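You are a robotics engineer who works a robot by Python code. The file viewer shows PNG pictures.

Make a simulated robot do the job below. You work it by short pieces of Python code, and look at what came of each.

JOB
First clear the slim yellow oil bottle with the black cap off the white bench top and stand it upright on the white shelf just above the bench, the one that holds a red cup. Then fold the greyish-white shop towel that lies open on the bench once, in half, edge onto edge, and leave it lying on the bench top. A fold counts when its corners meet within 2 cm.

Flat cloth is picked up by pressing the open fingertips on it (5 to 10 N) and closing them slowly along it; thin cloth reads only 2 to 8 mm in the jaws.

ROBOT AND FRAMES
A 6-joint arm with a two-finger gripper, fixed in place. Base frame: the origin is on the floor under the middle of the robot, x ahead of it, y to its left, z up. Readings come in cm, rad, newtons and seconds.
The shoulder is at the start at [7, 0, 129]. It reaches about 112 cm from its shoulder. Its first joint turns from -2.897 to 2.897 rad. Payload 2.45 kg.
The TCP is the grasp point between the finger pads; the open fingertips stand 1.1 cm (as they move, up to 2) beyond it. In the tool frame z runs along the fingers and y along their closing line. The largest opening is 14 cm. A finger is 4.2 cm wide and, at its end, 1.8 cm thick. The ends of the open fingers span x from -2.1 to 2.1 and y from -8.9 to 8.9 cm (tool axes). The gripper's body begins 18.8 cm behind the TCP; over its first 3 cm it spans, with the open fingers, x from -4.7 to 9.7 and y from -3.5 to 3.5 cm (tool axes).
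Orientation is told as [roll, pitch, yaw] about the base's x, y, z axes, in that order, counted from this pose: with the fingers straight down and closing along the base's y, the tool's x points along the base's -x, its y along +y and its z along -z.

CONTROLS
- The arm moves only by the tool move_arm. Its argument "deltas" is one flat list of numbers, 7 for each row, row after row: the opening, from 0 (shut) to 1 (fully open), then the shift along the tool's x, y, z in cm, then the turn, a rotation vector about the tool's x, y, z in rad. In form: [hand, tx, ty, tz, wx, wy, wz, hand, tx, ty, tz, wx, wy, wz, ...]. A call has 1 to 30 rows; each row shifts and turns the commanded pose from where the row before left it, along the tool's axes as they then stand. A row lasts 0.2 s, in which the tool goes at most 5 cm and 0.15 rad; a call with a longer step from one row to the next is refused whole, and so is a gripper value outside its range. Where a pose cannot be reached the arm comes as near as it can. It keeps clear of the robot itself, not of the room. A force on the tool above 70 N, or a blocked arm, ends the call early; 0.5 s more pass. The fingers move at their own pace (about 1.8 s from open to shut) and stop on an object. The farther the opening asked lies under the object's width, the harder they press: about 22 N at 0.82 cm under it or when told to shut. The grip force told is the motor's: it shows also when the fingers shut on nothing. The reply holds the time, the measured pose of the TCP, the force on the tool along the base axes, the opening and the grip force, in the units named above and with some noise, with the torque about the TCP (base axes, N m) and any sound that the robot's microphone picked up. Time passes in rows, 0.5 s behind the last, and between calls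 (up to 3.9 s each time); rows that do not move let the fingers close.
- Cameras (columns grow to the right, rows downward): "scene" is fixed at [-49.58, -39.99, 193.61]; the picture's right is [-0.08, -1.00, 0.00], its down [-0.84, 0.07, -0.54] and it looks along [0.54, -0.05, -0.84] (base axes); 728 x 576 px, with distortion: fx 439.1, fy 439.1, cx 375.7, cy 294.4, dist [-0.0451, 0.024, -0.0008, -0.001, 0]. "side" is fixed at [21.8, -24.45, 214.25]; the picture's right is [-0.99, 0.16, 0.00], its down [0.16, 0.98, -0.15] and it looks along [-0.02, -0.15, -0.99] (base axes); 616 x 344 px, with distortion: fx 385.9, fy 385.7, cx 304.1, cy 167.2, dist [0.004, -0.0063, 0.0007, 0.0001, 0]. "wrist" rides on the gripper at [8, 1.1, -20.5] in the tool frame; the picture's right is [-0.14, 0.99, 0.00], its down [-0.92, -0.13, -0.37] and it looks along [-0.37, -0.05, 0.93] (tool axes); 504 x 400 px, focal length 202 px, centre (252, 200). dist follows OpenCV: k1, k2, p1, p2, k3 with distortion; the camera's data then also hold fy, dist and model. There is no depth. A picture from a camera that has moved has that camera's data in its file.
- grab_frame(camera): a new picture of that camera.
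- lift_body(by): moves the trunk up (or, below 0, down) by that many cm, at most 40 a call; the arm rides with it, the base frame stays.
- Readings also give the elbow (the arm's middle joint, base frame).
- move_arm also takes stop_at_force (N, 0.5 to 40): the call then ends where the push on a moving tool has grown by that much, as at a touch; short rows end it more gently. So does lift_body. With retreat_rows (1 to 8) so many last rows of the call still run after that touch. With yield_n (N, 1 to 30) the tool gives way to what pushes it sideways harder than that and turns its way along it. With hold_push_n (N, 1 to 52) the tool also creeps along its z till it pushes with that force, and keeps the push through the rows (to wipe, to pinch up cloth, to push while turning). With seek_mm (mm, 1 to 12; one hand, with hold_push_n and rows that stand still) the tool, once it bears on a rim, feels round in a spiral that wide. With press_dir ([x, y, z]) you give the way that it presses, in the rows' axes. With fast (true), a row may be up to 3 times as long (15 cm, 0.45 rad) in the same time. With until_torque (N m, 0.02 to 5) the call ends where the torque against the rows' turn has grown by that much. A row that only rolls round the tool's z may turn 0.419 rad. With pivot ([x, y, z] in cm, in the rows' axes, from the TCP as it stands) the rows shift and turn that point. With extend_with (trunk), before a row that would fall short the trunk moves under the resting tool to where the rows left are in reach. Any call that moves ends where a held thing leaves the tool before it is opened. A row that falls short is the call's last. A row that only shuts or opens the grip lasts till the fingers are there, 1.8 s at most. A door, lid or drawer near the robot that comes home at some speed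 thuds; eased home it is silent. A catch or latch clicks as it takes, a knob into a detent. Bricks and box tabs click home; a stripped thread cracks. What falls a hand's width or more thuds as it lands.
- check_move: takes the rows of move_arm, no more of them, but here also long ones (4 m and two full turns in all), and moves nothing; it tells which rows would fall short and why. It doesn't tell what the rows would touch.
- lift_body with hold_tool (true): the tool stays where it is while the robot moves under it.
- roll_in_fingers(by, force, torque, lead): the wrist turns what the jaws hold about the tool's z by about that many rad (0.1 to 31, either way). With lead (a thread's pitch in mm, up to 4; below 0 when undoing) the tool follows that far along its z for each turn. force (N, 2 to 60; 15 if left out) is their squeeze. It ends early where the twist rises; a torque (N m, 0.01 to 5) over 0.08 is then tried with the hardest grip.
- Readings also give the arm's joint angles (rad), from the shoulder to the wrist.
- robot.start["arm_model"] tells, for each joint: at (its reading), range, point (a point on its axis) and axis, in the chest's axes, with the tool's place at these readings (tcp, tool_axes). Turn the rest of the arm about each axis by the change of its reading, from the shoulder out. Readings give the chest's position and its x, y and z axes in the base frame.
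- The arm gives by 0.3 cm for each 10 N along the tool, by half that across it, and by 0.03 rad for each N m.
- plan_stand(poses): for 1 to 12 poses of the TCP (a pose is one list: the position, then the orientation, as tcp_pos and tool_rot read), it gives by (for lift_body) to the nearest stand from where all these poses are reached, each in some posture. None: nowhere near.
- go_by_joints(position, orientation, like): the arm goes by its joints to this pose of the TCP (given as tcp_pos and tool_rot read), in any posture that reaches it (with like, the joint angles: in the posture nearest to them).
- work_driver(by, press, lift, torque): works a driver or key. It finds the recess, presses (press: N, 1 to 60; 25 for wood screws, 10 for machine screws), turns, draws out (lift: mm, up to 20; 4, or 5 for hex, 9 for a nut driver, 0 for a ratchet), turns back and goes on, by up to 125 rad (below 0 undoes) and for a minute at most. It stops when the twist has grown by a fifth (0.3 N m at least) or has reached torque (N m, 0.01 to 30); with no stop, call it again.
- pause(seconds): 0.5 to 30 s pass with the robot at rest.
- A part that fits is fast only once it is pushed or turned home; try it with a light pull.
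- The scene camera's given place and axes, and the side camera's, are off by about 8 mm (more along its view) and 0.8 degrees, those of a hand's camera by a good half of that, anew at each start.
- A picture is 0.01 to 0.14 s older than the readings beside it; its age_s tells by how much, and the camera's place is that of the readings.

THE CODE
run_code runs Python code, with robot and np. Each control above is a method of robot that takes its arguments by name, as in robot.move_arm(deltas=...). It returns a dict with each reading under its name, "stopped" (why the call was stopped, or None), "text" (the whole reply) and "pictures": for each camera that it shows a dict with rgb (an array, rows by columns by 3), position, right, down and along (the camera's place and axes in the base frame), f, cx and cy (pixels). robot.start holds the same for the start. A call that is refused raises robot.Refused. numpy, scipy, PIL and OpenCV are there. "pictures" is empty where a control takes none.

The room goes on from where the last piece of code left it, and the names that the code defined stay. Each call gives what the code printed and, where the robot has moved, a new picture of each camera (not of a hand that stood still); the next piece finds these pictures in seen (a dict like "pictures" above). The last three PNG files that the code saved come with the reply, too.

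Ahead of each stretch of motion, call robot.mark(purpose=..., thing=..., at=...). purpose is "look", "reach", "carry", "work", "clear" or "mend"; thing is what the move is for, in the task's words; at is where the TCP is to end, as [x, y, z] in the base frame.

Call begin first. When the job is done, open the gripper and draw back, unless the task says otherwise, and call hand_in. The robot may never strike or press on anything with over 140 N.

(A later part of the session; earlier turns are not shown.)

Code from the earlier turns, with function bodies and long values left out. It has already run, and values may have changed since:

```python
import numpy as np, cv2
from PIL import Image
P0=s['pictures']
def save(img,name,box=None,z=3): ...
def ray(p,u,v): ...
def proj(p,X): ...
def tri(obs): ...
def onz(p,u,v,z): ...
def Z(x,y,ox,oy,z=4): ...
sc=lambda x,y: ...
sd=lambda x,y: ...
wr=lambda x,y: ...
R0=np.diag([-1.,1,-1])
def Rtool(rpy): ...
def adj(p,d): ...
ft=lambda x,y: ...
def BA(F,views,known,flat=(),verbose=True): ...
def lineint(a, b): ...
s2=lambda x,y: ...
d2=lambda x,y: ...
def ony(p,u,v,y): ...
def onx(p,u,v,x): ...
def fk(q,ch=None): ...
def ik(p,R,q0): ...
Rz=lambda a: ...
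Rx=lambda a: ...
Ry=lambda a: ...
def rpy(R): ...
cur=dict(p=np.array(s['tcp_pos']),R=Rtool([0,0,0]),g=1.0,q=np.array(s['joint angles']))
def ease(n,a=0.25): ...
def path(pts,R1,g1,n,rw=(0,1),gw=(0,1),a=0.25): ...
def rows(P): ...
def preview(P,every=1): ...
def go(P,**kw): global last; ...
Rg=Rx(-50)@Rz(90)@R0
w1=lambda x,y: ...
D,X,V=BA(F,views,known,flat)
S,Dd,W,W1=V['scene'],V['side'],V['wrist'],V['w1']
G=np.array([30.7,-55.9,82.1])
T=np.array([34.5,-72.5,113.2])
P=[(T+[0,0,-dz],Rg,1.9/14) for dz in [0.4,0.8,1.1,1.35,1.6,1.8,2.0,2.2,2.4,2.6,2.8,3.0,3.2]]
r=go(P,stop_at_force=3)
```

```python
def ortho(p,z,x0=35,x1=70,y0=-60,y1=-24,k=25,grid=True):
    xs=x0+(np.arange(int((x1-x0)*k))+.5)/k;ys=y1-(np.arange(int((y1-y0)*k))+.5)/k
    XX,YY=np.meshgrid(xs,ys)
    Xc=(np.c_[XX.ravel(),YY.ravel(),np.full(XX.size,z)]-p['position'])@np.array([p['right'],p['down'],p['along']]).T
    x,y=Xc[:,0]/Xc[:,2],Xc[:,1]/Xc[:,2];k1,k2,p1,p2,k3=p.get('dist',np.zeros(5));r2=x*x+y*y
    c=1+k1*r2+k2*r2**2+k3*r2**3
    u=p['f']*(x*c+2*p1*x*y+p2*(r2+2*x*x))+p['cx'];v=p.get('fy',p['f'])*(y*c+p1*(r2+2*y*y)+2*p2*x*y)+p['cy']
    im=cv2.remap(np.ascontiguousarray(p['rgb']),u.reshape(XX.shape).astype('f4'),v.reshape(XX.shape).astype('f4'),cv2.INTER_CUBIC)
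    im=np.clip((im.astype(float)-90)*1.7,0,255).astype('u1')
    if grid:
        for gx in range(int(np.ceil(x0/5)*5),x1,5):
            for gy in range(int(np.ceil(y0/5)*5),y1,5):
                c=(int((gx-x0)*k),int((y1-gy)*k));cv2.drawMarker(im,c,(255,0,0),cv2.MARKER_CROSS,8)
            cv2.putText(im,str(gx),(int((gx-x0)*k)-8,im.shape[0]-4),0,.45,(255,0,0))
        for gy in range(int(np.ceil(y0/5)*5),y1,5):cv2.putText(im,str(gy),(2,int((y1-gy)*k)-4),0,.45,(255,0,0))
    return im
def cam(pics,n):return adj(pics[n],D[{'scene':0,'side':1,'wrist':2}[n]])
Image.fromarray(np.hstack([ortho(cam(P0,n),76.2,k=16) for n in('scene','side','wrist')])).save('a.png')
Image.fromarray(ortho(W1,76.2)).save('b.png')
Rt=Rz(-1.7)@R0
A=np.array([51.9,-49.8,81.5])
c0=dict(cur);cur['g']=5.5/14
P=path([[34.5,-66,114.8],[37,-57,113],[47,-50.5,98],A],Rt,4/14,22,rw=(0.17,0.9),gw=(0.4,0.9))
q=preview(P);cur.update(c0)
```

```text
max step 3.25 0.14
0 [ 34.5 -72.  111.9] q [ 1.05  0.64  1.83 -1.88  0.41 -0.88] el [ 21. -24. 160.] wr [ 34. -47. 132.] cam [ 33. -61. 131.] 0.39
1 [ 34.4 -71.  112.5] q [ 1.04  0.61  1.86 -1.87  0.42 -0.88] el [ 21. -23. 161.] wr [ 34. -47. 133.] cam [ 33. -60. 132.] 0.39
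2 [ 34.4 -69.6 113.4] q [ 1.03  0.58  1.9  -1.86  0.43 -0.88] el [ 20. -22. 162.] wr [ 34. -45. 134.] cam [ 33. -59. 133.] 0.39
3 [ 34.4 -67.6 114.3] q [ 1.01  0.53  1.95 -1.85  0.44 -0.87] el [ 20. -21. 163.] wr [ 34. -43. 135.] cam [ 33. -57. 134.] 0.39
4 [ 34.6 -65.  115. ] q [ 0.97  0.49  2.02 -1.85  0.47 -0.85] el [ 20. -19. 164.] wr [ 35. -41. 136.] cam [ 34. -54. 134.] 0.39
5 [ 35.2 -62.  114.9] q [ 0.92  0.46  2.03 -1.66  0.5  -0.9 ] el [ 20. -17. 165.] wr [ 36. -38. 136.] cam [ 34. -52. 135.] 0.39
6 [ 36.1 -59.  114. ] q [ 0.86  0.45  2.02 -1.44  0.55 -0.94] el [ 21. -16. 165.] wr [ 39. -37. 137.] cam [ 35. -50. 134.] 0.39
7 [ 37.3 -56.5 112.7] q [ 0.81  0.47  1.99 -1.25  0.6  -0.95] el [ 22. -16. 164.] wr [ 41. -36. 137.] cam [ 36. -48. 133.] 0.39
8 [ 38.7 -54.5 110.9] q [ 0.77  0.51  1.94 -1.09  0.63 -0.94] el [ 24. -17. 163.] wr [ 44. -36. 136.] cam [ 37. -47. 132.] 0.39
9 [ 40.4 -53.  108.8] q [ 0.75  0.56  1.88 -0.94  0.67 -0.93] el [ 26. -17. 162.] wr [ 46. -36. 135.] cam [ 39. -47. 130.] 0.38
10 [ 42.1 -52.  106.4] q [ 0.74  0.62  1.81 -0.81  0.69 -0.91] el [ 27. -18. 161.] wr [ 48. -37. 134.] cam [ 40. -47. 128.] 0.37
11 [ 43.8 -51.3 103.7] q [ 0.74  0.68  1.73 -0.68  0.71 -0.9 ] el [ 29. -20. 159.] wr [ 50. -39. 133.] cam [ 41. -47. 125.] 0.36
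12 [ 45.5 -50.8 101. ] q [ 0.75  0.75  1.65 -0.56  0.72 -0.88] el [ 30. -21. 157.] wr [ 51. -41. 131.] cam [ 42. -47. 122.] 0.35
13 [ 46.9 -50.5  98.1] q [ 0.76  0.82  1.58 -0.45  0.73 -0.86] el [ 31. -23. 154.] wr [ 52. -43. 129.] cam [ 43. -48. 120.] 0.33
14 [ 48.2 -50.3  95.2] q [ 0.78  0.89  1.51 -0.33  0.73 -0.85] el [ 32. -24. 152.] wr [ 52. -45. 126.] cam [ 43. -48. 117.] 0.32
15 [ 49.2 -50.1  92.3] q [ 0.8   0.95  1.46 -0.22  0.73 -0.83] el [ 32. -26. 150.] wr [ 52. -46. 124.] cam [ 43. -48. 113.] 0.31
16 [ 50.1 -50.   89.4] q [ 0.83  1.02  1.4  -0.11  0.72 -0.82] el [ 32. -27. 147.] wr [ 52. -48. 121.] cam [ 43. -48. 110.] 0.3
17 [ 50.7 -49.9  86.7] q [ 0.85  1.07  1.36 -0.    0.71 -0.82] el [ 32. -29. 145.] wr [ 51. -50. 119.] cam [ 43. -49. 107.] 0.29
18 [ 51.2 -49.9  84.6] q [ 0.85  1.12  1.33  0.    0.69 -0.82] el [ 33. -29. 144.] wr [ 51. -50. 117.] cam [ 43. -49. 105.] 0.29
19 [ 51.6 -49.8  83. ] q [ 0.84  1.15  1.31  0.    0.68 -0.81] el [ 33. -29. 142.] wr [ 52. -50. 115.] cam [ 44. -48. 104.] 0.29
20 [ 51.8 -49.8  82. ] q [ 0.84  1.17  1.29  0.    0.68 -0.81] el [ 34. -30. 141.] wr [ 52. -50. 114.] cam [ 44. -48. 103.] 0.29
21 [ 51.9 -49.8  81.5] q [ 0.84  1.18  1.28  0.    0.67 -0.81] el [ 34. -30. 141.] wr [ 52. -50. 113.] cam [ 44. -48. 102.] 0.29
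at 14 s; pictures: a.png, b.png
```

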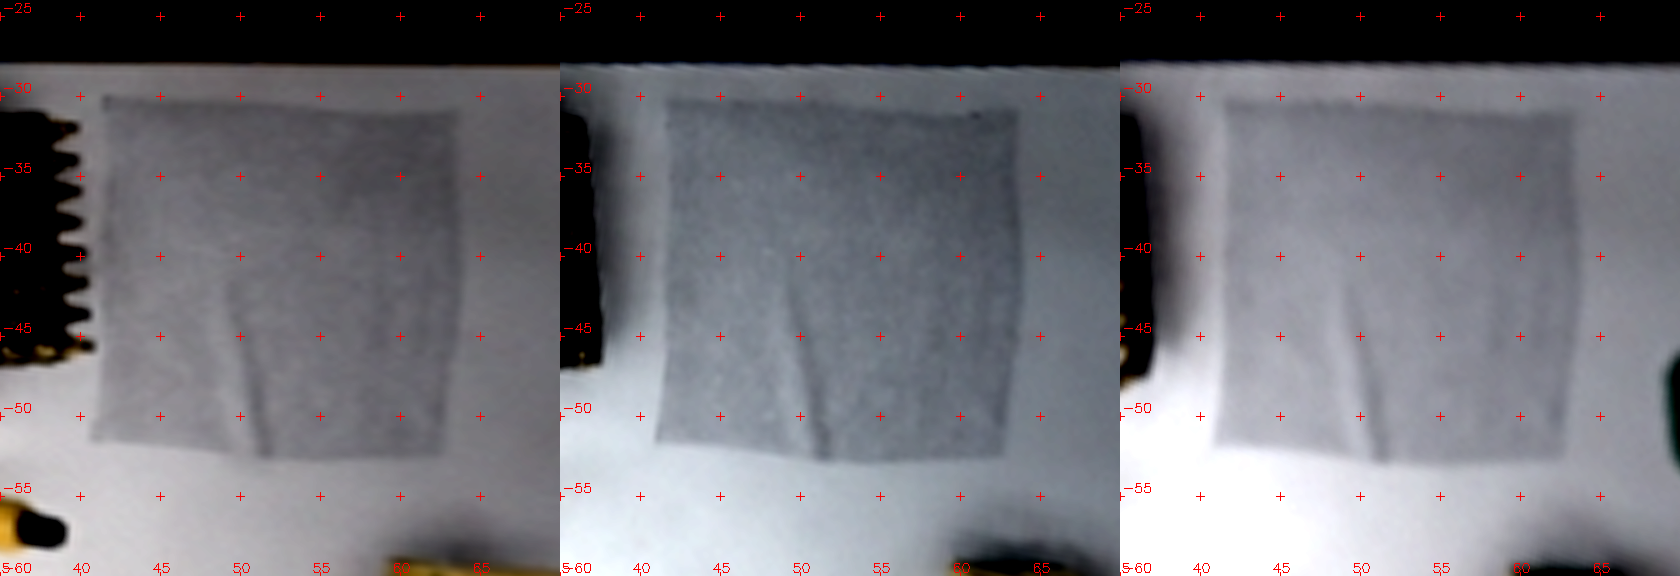

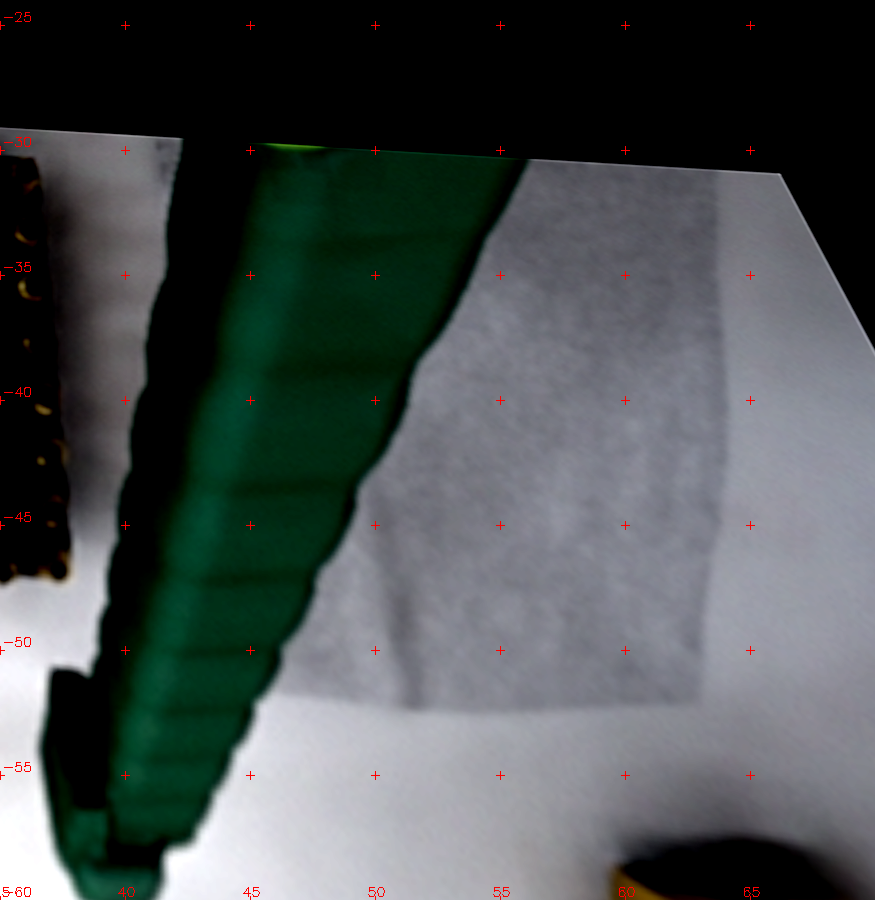

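```python
robot.mark(purpose='clear',thing='slim yellow oil bottle',at=[34.5,-65,115])
p0=cur['p'].copy()
A=np.array([51.8,-49.5,80.0])
c0=dict(cur);cur['g']=5.5/14
Pall=path([[34.5,-66,114.8],[37,-57,113],[47,-50.5,98],A],Rt,4/14,23,rw=(0.17,0.9),gw=(0.4,0.9))
cur.update(c0)
P=[(p0,Rg,5.5/14),(p0,Rg,5.5/14)]+Pall
preview(P,30)
r=go(P[:7])
Prest=P[7:]
```

```text
max step 3.19 0.134
0 [ 34.5 -72.4 111.6] q [ 1.05  0.65  1.82 -1.88  0.41 -0.89] el [ 21. -24. 160.] wr [ 35. -48. 132.] cam [ 33. -62. 131.] 0.39
24 [ 51.8 -49.5  80. ] q [ 0.84  1.21  1.28  0.    0.65 -0.81] el [ 34. -30. 140.] wr [ 52. -50. 112.] cam [ 44. -48. 101.] 0.29
clock: 16.1
tcp_pos: [34.67, -65.64, 114.75]
tool_rot: [-0.002, 0.876, 1.573]
wrist_force: [0.2, 0.4, 0.0]
moment: [-0.01, 0.01, -0.02]
opening: 5.48
gripper_force: 0.1
joint angles: [0.981, 0.494, 0.0, 2.007, -1.869, 0.461, -0.836]
elbow: [19.85, -19.02, 163.69]
joints allow a turn about the tool's z of: [3.84, -2.094]
trunk travel left (down, up): [-10.0, 13.0]
chest position: [3.98, 0.06, 129.03]
chest axes: [[1.0, 0.0, 0.0], [0.0, 1.0, 0.0003], [0.0, -0.0003, 1.0]]
cmd [ 34.56 -65.46 114.9 ] [-0.     0.873  1.571]
at 16 s; pictures: scene, wrist, side
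```

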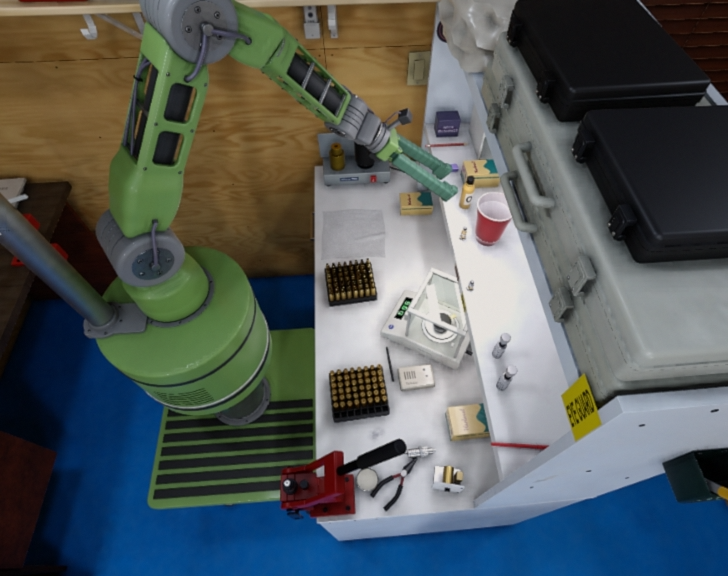

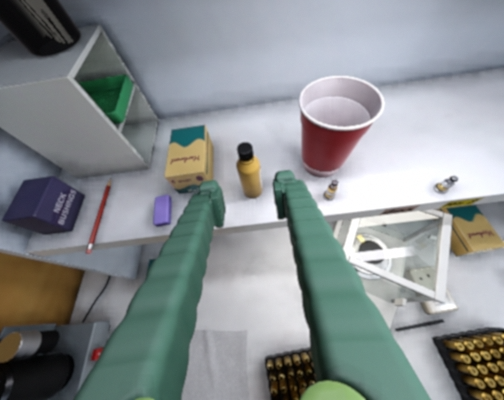

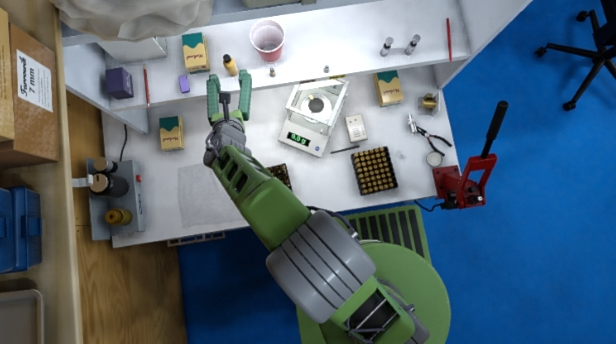

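```python
robot.mark(purpose='reach',thing='shop towel',at=[51.8,-49.5,78.2])
r=go(Prest)
```

```text
clock: 19.9
tcp_pos: [51.74, -49.55, 80.06]
tool_rot: [0.0, 0.001, -0.026]
wrist_force: [-0.6, -0.7, -0.5]
moment: [-0.01, 0.01, -0.02]
opening: 3.95
gripper_force: 0.1
joint angles: [0.834, 1.208, 0.0, 1.278, -0.002, 0.656, -0.806]
elbow: [34.28, -29.62, 140.0]
joints allow a turn about the tool's z of: [3.84, -2.094]
trunk travel left (down, up): [-10.0, 13.0]
chest position: [3.98, 0.08, 129.03]
chest axes: [[1.0, 0.0, 0.0], [0.0, 1.0, 0.0], [0.0, 0.0, 1.0]]
cmd [ 51.8 -49.5  80. ] [ 0.    0.   -0.03]
at 20 s; pictures: scene, wrist, side
```

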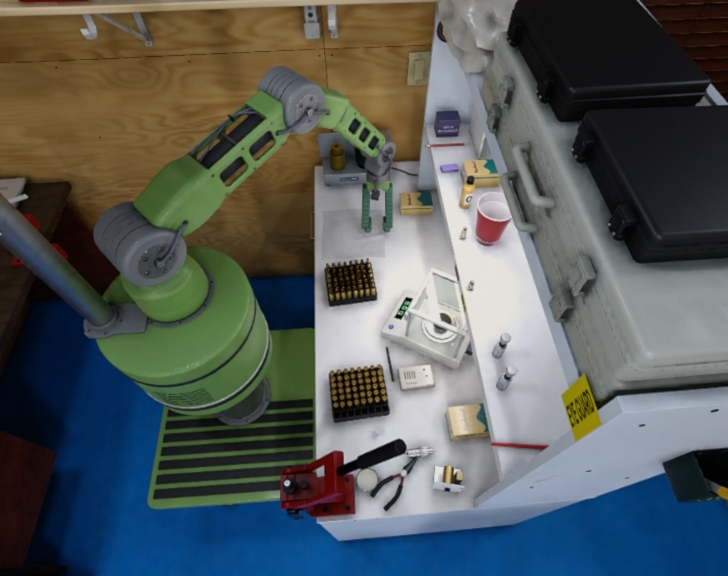

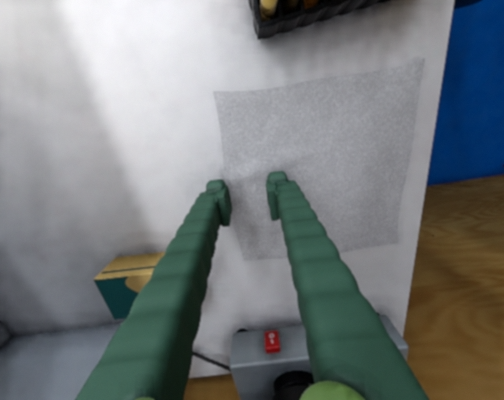

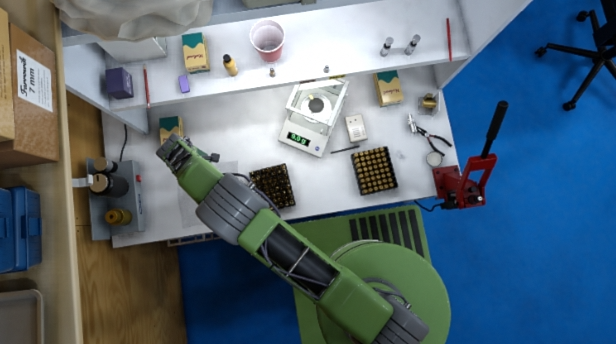

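```python
P4=seen
save(P4['wrist']['rgb'],'a.png',(180,40,450,280),4)
save(P4['scene']['rgb'],'b.png',(310,190,410,270),10)
Image.fromarray(ortho(cam(P4,'wrist'),76.2)).save('c.png')
```

```text
at 20 s; pictures: a.png, b.png, c.png
```

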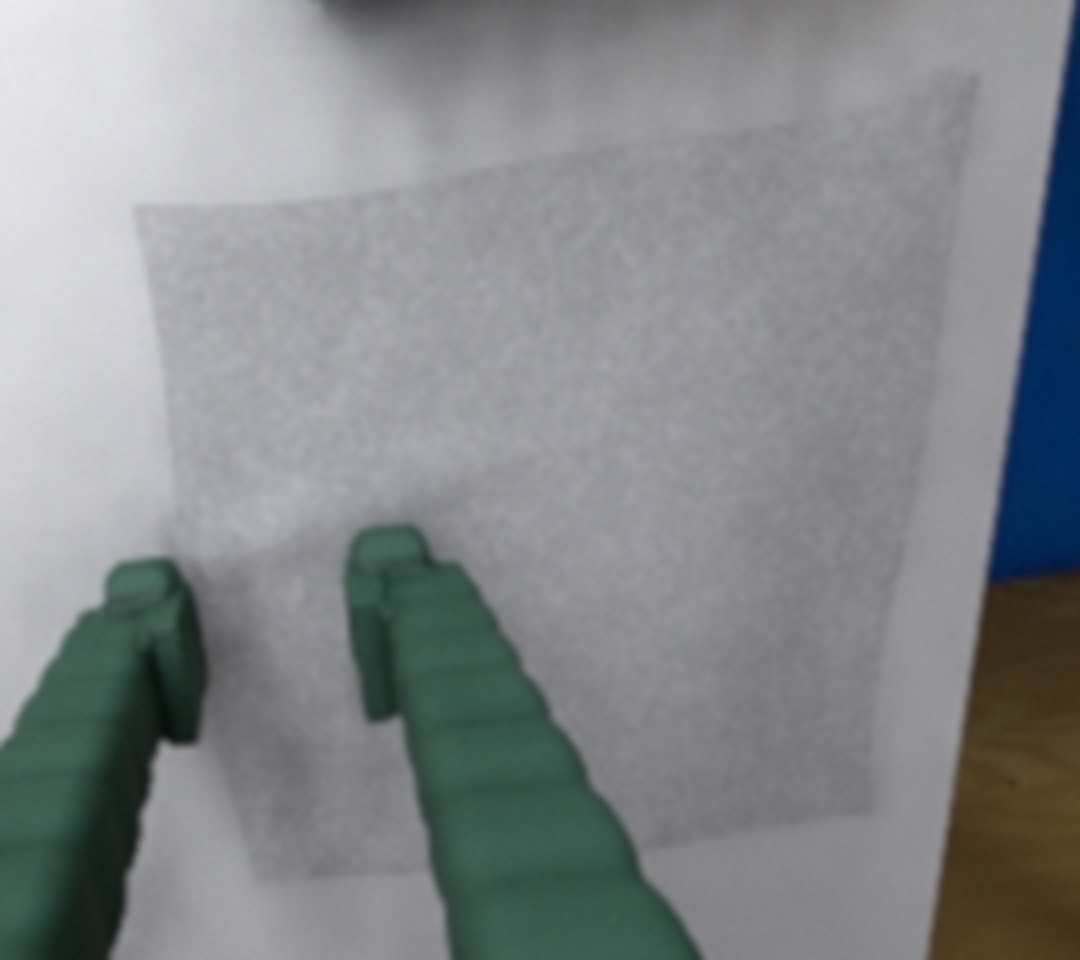

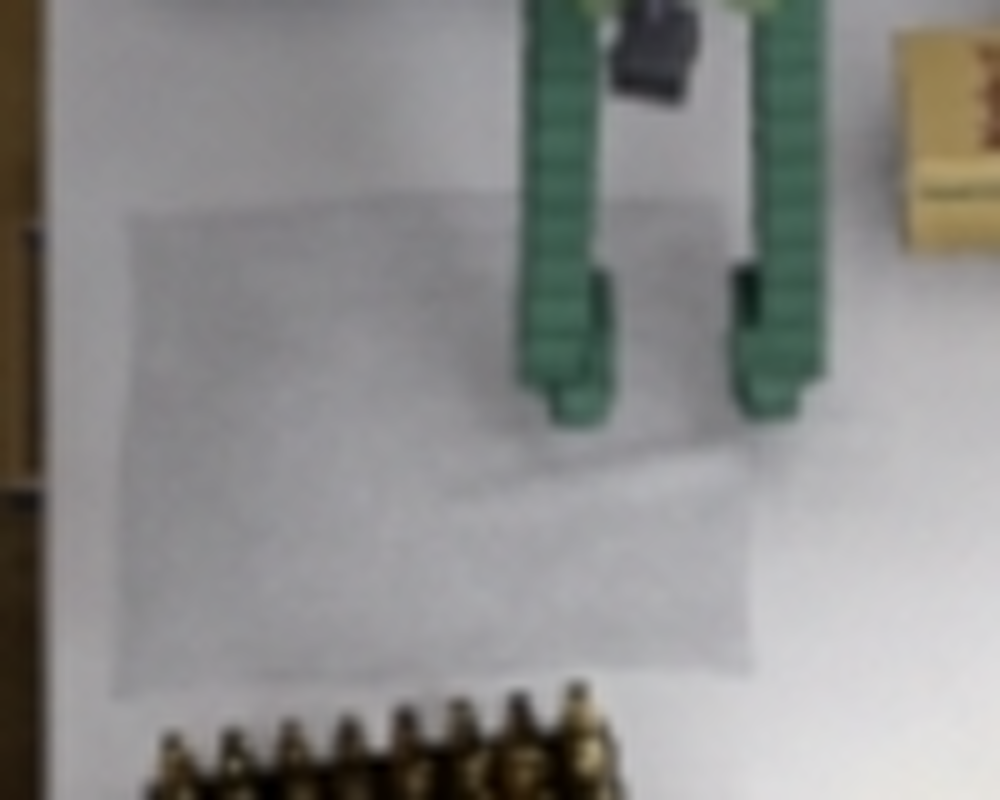

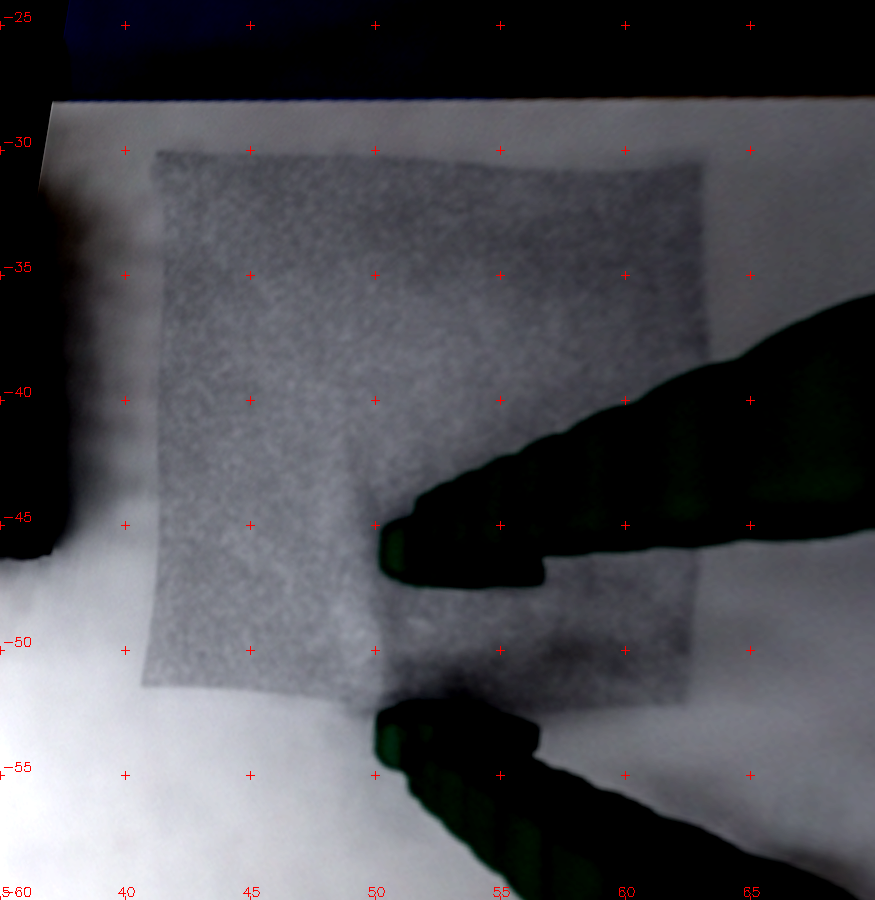

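```python
B=np.array([51.7,-48.8,78.7])
robot.mark(purpose='reach',thing='shop towel',at=[51.7,-48.8,78.1])
r=go([(np.array([51.75,-49.1,79.5]),Rt,4/14),(B,Rt,4/14)])
P=[(B,Rt,4/14)]*5+[(B,Rt,g/14) for g in [3.6,3.2,2.8,2.4,2.0,1.6,1.2,0.8,0.4,0,0]]
robot.mark(purpose='work',thing='shop towel',at=[51.7,-48.8,78.1])
r=go(P,hold_push_n=7)
```

```text
clock: 20.7
tcp_pos: [51.78, -48.99, 78.54]
tool_rot: [0.0, 0.001, -0.026]
wrist_force: [0.0, -0.5, 0.1]
moment: [-0.01, 0.03, 0.03]
opening: 3.95
gripper_force: 0.1
joint angles: [0.829, 1.227, 0.0, 1.288, -0.003, 0.628, -0.799]
elbow: [34.47, -29.67, 139.46]
joints allow a turn about the tool's z of: [3.665, -2.094]
trunk travel left (down, up): [-10.0, 13.0]
chest position: [3.99, 0.09, 129.03]
chest axes: [[1.0, 0.0, -0.0001], [0.0, 1.0, 0.0], [0.0001, 0.0, 1.0]]
cmd [ 51.7 -48.8  78.7] [ 0.    0.   -0.03]
clock: 31.2
tcp_pos: [51.67, -48.99, 78.1]
tool_rot: [-0.003, -0.002, -0.029]
wrist_force: [0.3, -0.5, 7.4]
mean force: [0.03, -0.26, 6.67]
moment: [-0.03, 0.04, -0.02]
opening: 0.24
gripper_force: 3.7
joint angles: [0.831, 1.236, 0.0, 1.281, 0.002, 0.621, -0.805]
elbow: [34.29, -30.03, 139.04]
joints allow a turn about the tool's z of: [3.665, -2.094]
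trunk travel left (down, up): [-10.0, 13.0]
chest position: [3.94, 0.12, 129.03]
chest axes: [[1.0, 0.0, 0.0003], [0.0, 1.0, -0.0003], [-0.0003, 0.0003, 1.0]]
cmd [ 51.67 -48.99  78.1 ] [ 0.    0.   -0.03]
at 31 s; pictures: scene, wrist, side
```

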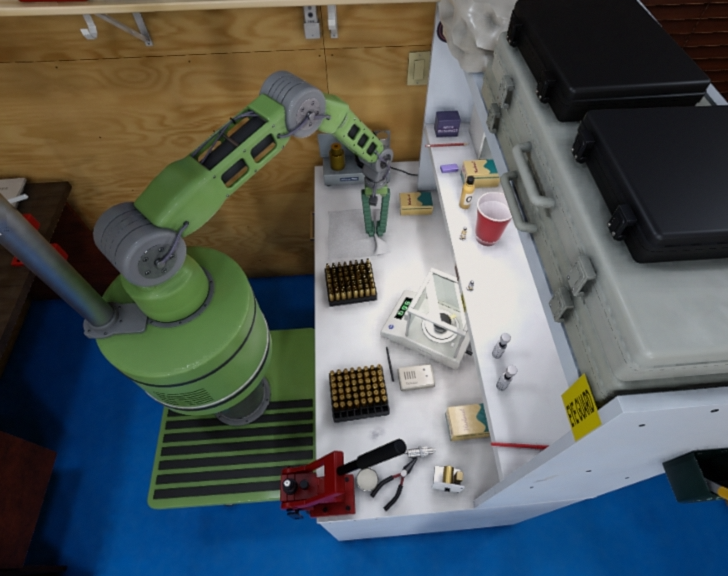

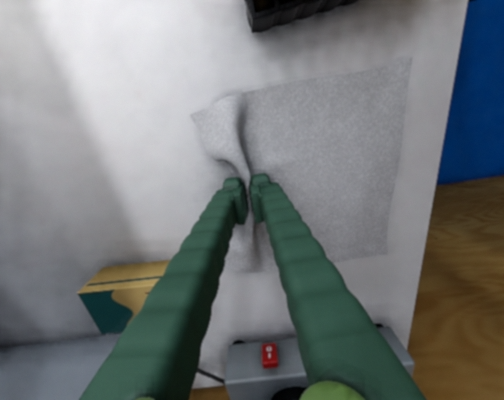

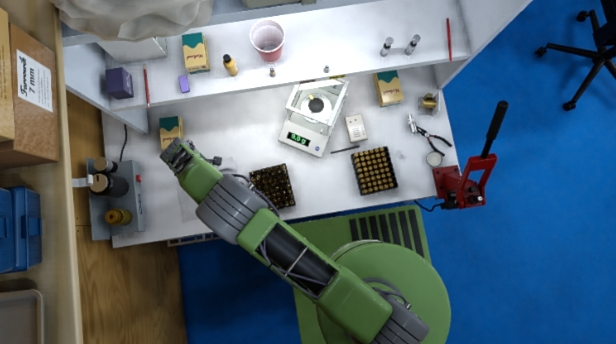

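```python
P5=seen
save(P5['wrist']['rgb'],'a.png',(170,40,440,290),4)
save(P5['scene']['rgb'],'b.png',(310,190,410,270),10)
Image.fromarray(ortho(cam(P5,'wrist'),76.2)).save('c.png')
try:
    import mujoco;print('mujoco')
except Exception as e:print(e)
```

```text
mujoco
at 31 s; pictures: a.png, b.png, c.png
```

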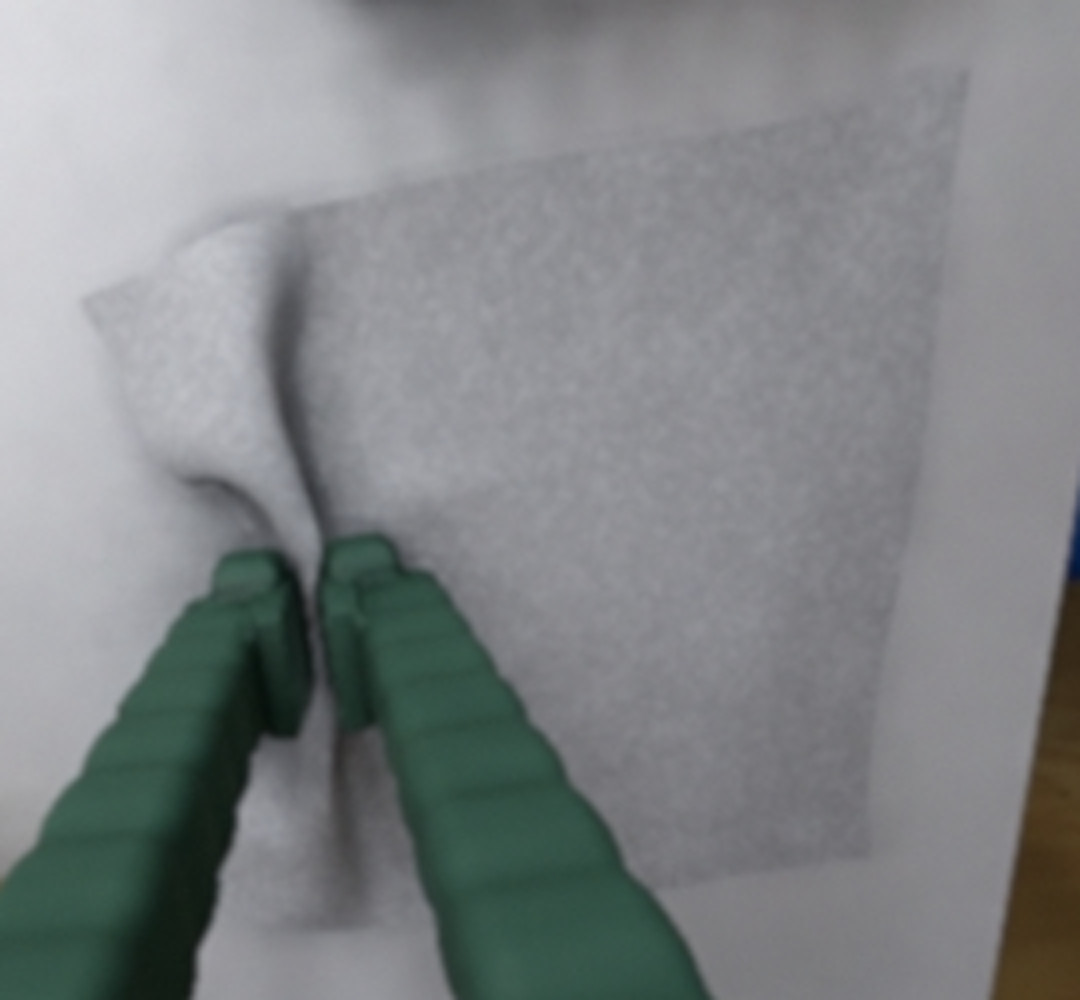

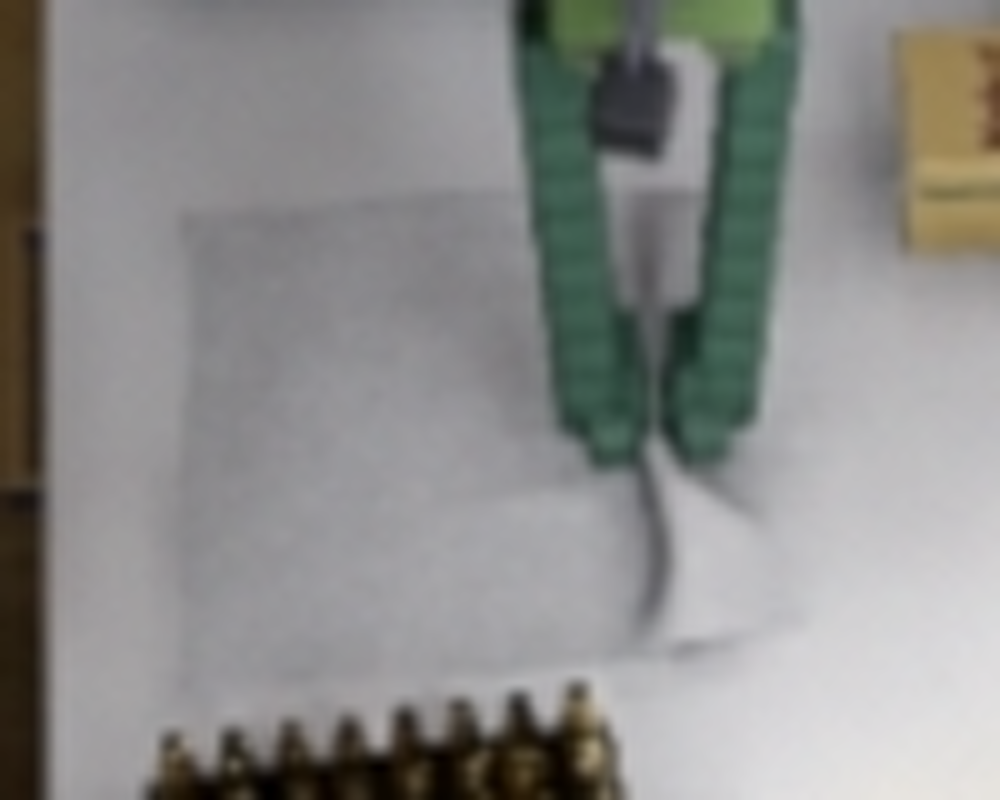

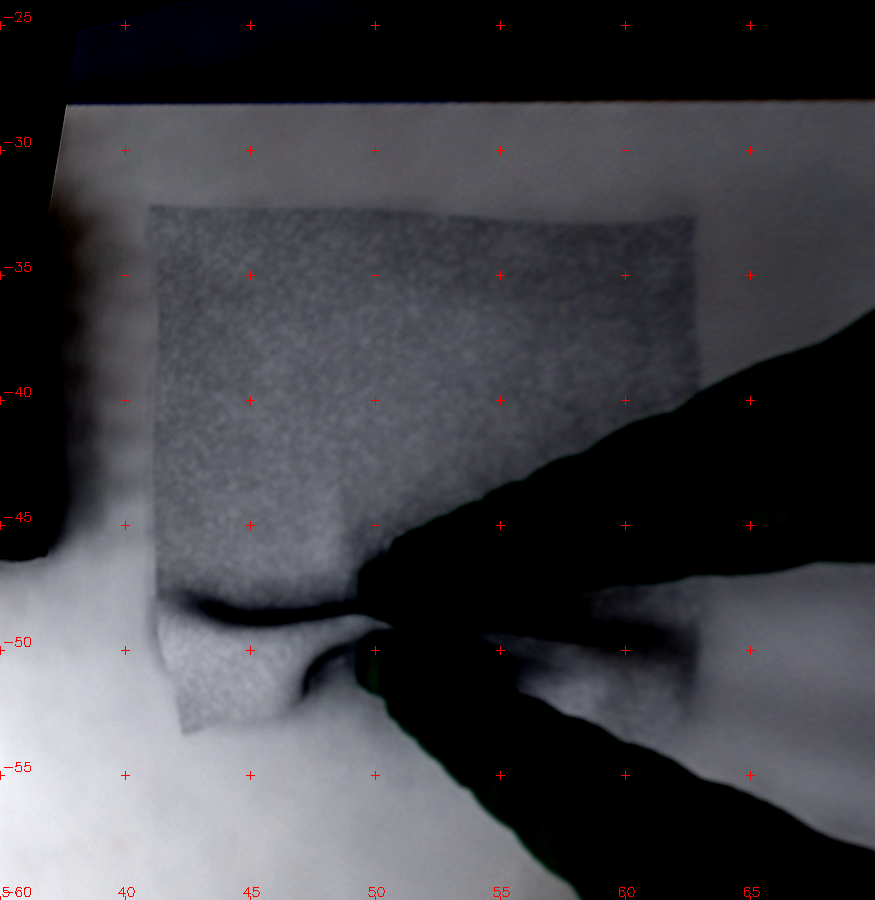

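```python
cur['p']=np.array([51.68,-48.9,77.95])
def foldpose(phi,lean,x=None):
    f=np.radians(phi)
    tip=np.array([51.68+0.3*phi/152,-43.3-5.6*np.cos(f),76.1+6.6*np.sin(f)])
    R=Rz(-1.2)@Rx(-lean)@R0
    return tip-2.0*R[:,2],R,0.0
phis=[6,16,28,40,52,63,73,82,90,97,104,111,118,125,131,137,142,146,149,150]
leans=[0,0,0,1,4,9,15,21,27,33,39,45,51,57,62,66,69,71,72,72]
PF=[foldpose(a,b) for a,b in zip(phis,leans)]
q=preview(PF)
print(robot.check_move(deltas=rows(PF))['text'])
```

```text
max step 1.35 0.105
0 [ 51.7 -48.9  78.8] q [ 0.83  1.22  1.29  0.    0.63 -0.81] el [ 34. -30. 139.] wr [ 52. -49. 111.] cam [ 44. -48.  99.] 0.0
1 [ 51.7 -48.7  79.9] q [ 0.83  1.2   1.31  0.    0.63 -0.81] el [ 34. -30. 140.] wr [ 52. -49. 112.] cam [ 44. -47. 100.] 0.0
2 [ 51.7 -48.2  81.2] q [ 0.82  1.17  1.34  0.    0.64 -0.8 ] el [ 34. -29. 142.] wr [ 52. -48. 113.] cam [ 44. -47. 102.] 0.0
3 [ 51.8 -47.6  82.3] q [ 0.81  1.13  1.39 -0.02  0.61 -0.77] el [ 34. -28. 143.] wr [ 52. -47. 114.] cam [ 44. -46. 103.] 0.0
4 [ 51.8 -46.6  83.3] q [ 0.78  1.08  1.47 -0.1   0.54 -0.68] el [ 34. -27. 145.] wr [ 52. -44. 115.] cam [ 44. -44. 104.] 0.0
5 [ 51.8 -45.5  84. ] q [ 0.73  1.04  1.58 -0.28  0.44 -0.46] el [ 35. -25. 147.] wr [ 52. -41. 116.] cam [ 44. -41. 104.] 0.0
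6 [ 51.8 -44.4  84.3] q [ 0.68  1.01  1.68 -0.62  0.36 -0.08] el [ 36. -23. 148.] wr [ 52. -36. 115.] cam [ 44. -38. 104.] 0.0
7 [ 51.9 -43.4  84.5] q [ 0.62  0.99  1.76 -1.06  0.35  0.4 ] el [ 37. -21. 148.] wr [ 52. -32. 114.] cam [ 44. -35. 103.] 0.0
8 [ 51.9 -42.4  84.5] q [ 0.55  1.    1.82 -1.41  0.41  0.81] el [ 39. -19. 148.] wr [ 52. -28. 113.] cam [ 44. -32. 102.] 0.0
9 [ 51.9 -41.5  84.3] q [ 0.49  1.02  1.86 -1.62  0.51  1.08] el [ 40. -18. 147.] wr [ 52. -24. 111.] cam [ 44. -29. 101.] 0.0
10 [ 51.9 -40.7  84.1] q [ 0.43  1.06  1.88 -1.72  0.62  1.25] el [ 42. -16. 146.] wr [ 52. -21. 109.] cam [ 44. -27.  99.] 0.0
11 [ 51.9 -39.9  83.7] q [ 0.36  1.12  1.88 -1.77  0.75  1.37] el [ 44. -14. 144.] wr [ 52. -17. 106.] cam [ 44. -24.  97.] 0.0
12 [ 51.9 -39.1  83.2] q [ 0.31  1.18  1.86 -1.78  0.87  1.45] el [ 45. -12. 141.] wr [ 52. -14. 103.] cam [ 44. -22.  95.] 0.0
13 [ 52.  -38.4  82.6] q [ 0.25  1.26  1.83 -1.76  0.98  1.5 ] el [ 46. -10. 138.] wr [ 53. -12. 100.] cam [ 44. -20.  93.] 0.0
14 [ 52.  -37.9  82. ] q [ 0.21  1.32  1.78 -1.74  1.08  1.53] el [ 47.  -9. 135.] wr [ 53. -10.  97.] cam [ 44. -19.  91.] 0.0
15 [ 52.  -37.4  81.4] q [ 0.18  1.39  1.74 -1.72  1.15  1.55] el [ 48.  -7. 133.] wr [53. -8. 94.] cam [ 44. -18.  89.] 0.0
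16 [ 52.  -37.   80.9] q [ 0.16  1.43  1.69 -1.7   1.2   1.56] el [ 48.  -6. 131.] wr [53. -7. 92.] cam [ 44. -17.  87.] 0.0
17 [ 52.  -36.8  80.4] q [ 0.14  1.47  1.66 -1.69  1.24  1.56] el [ 48.  -6. 129.] wr [53. -7. 91.] cam [ 44. -17.  86.] 0.0
18 [ 52.  -36.6  80.1] q [ 0.14  1.49  1.64 -1.68  1.26  1.56] el [ 48.  -6. 128.] wr [53. -6. 90.] cam [ 44. -17.  85.] 0.0
19 [ 52.  -36.5  80. ] q [ 0.14  1.49  1.64 -1.68  1.26  1.56] el [ 48.  -6. 128.] wr [53. -6. 90.] cam [ 44. -17.  85.] 0.0
every row is in reach
at 31 s; pictures: scene, wrist, side
```

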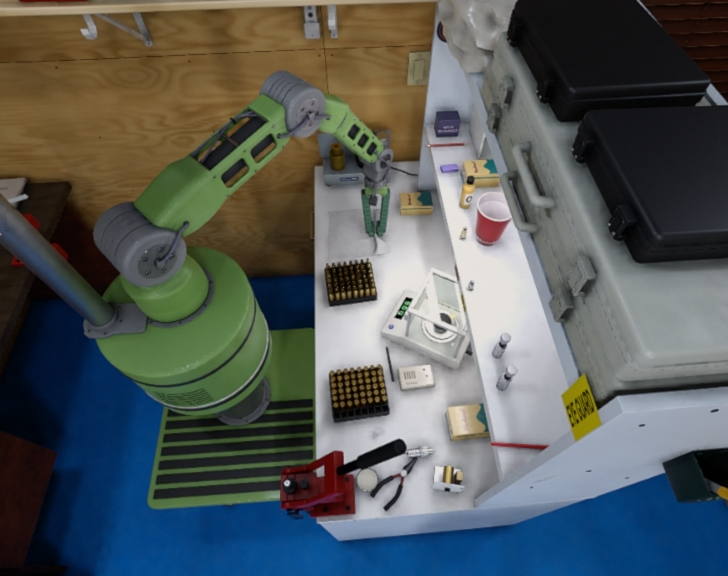

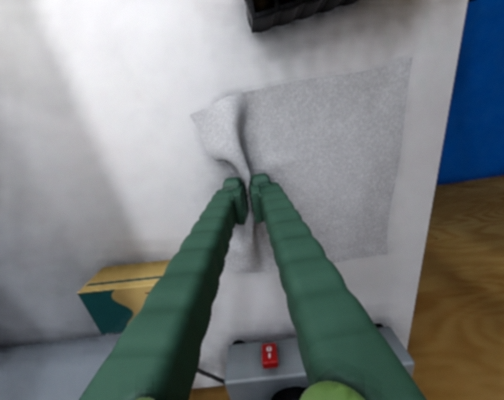

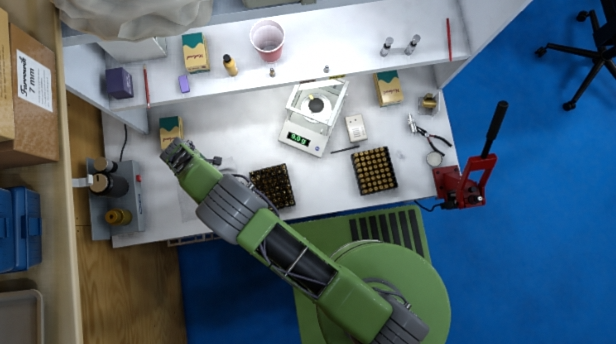

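```python
robot.mark(purpose='work',thing='shop towel',at=PF[-1][0].round(1).tolist())
r=go(PF[:12])
def views3(pics,wb=(120,20,460,340)):
    save(pics['wrist']['rgb'],'a.png',wb,3)
    save(pics['scene']['rgb'],'b.png',(305,190,405,270),10)
    save(pics['side']['rgb'],'c.png',(160,145,260,245),9)
views3({n:robot.grab_frame(camera=n)['pictures'][n] for n in('wrist','scene','side')})
```

```text
clock: 34.1
tcp_pos: [51.92, -39.88, 83.44]
tool_rot: [-0.783, 0.004, -0.018]
wrist_force: [-0.5, 0.1, 0.3]
moment: [0.03, 0.0, 0.05]
opening: 0.24
gripper_force: 2.8
joint angles: [0.363, 1.117, 0.0, 1.88, -1.768, 0.745, 1.365]
elbow: [43.68, -14.04, 143.42]
joints allow a turn about the tool's z of: [1.571, -4.363]
trunk travel left (down, up): [-10.0, 13.0]
chest position: [3.96, 0.05, 129.03]
chest axes: [[1.0, 0.0, 0.0002], [0.0, 1.0, 0.0003], [-0.0002, -0.0003, 1.0]]
cmd [ 51.93 -39.88  83.68] [-0.785  0.    -0.021]
at 35 s; pictures: scene, wrist, side, a.png, b.png, c.png
```

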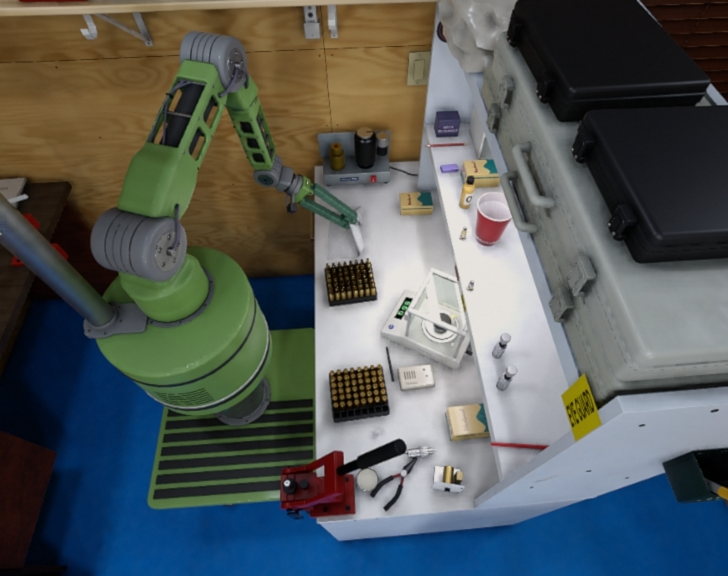

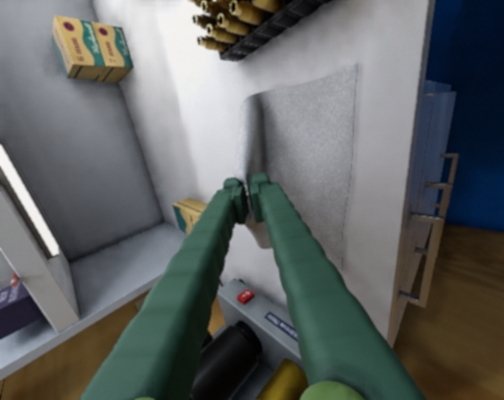

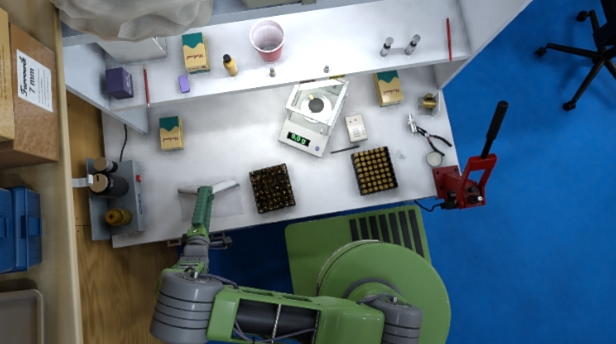

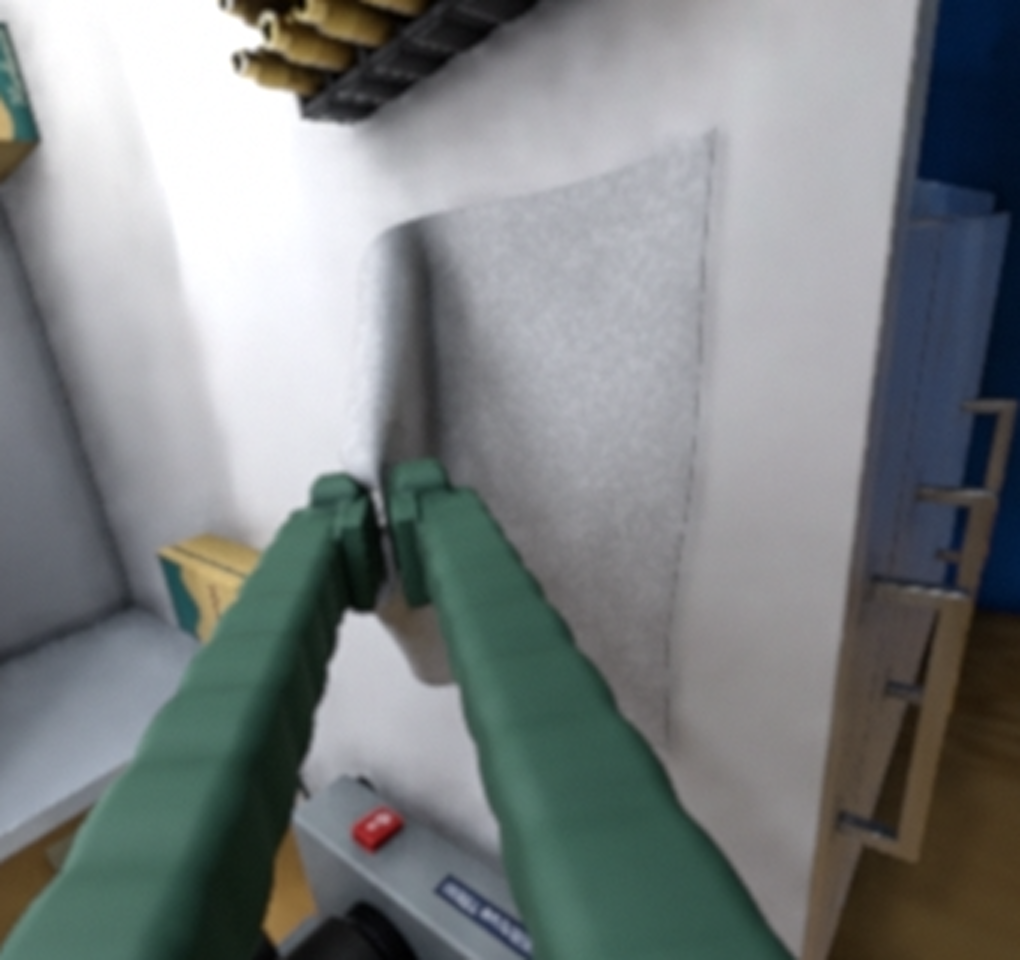

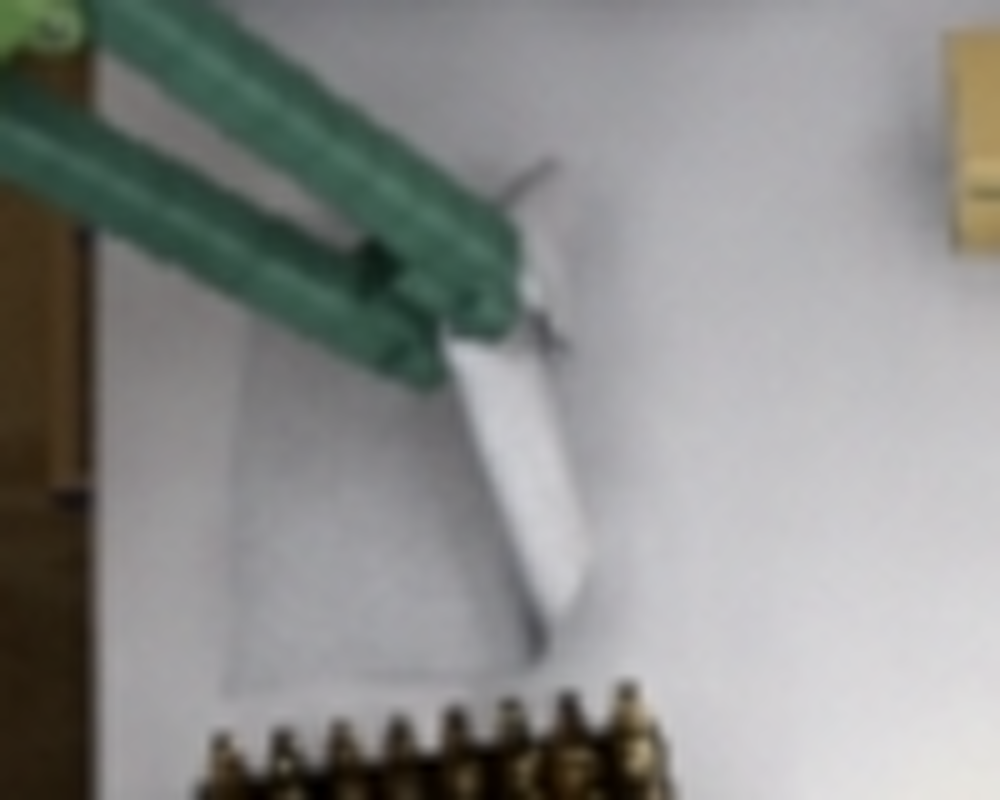

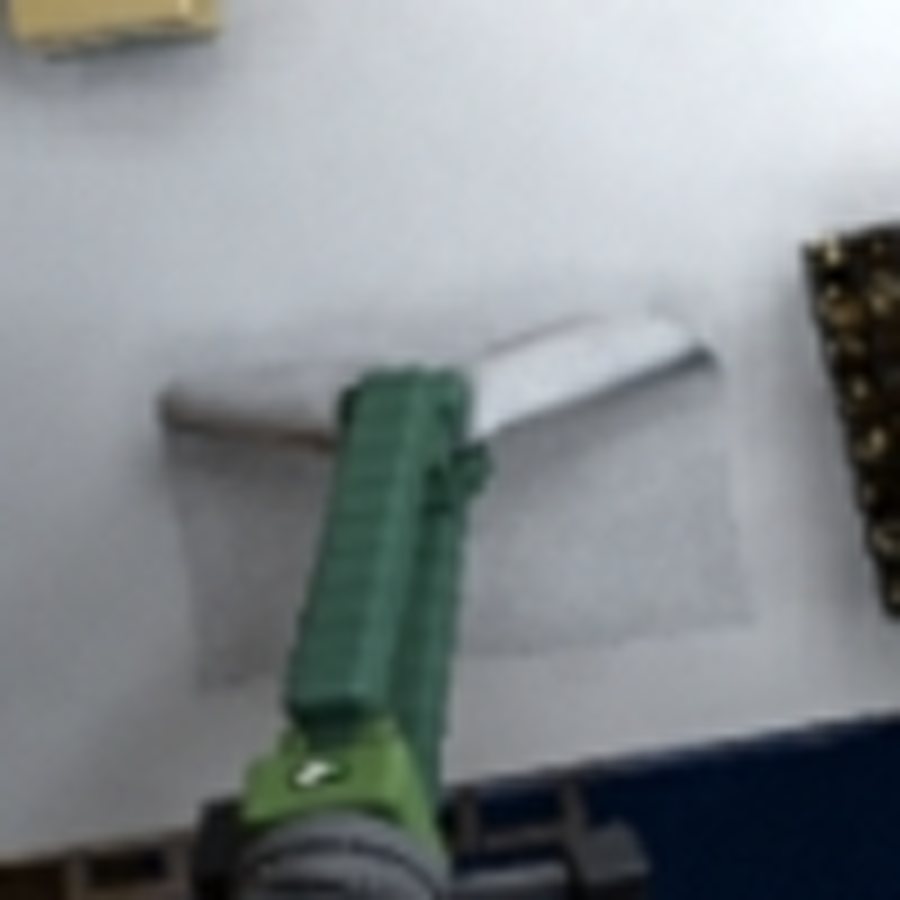

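```python
def avg(n,k=6):
    ps=[robot.grab_frame(camera=n)['pictures'][n] for _ in range(k)]
    p=dict(ps[-1]);p['rgb']=np.mean([x['rgb'] for x in ps],0).astype('f4');return p
def saveC(p,name,box,z,lo=None,hi=None):
    im=p['rgb'][box[1]:box[3],box[0]:box[2]].astype('f4')
    im=cv2.resize(im,None,fx=z,fy=z,interpolation=cv2.INTER_CUBIC)
    lo=110 if lo is None else lo;hi=225 if hi is None else hi
    Image.fromarray(np.clip((im-lo)/(hi-lo)*255,0,255).astype('u1')).save(name)
def look(k=3):
    L={n:avg(n,k) for n in('wrist','scene','side')}
    saveC(L['wrist'],'a.png',(190,50,400,290),4,80,230);saveC(L['scene'],'b.png',(315,195,395,265),12);saveC(L['side'],'c.png',(165,165,255,235),12)
    return L
bS=lambda x,y:Z(x,y,315,195,12);cD=lambda x,y:Z(x,y,165,165,12);aW=lambda x,y:Z(x,y,190,50,4)
L6=look()
```

```text
at 35 s; pictures: a.png, b.png, c.png
```

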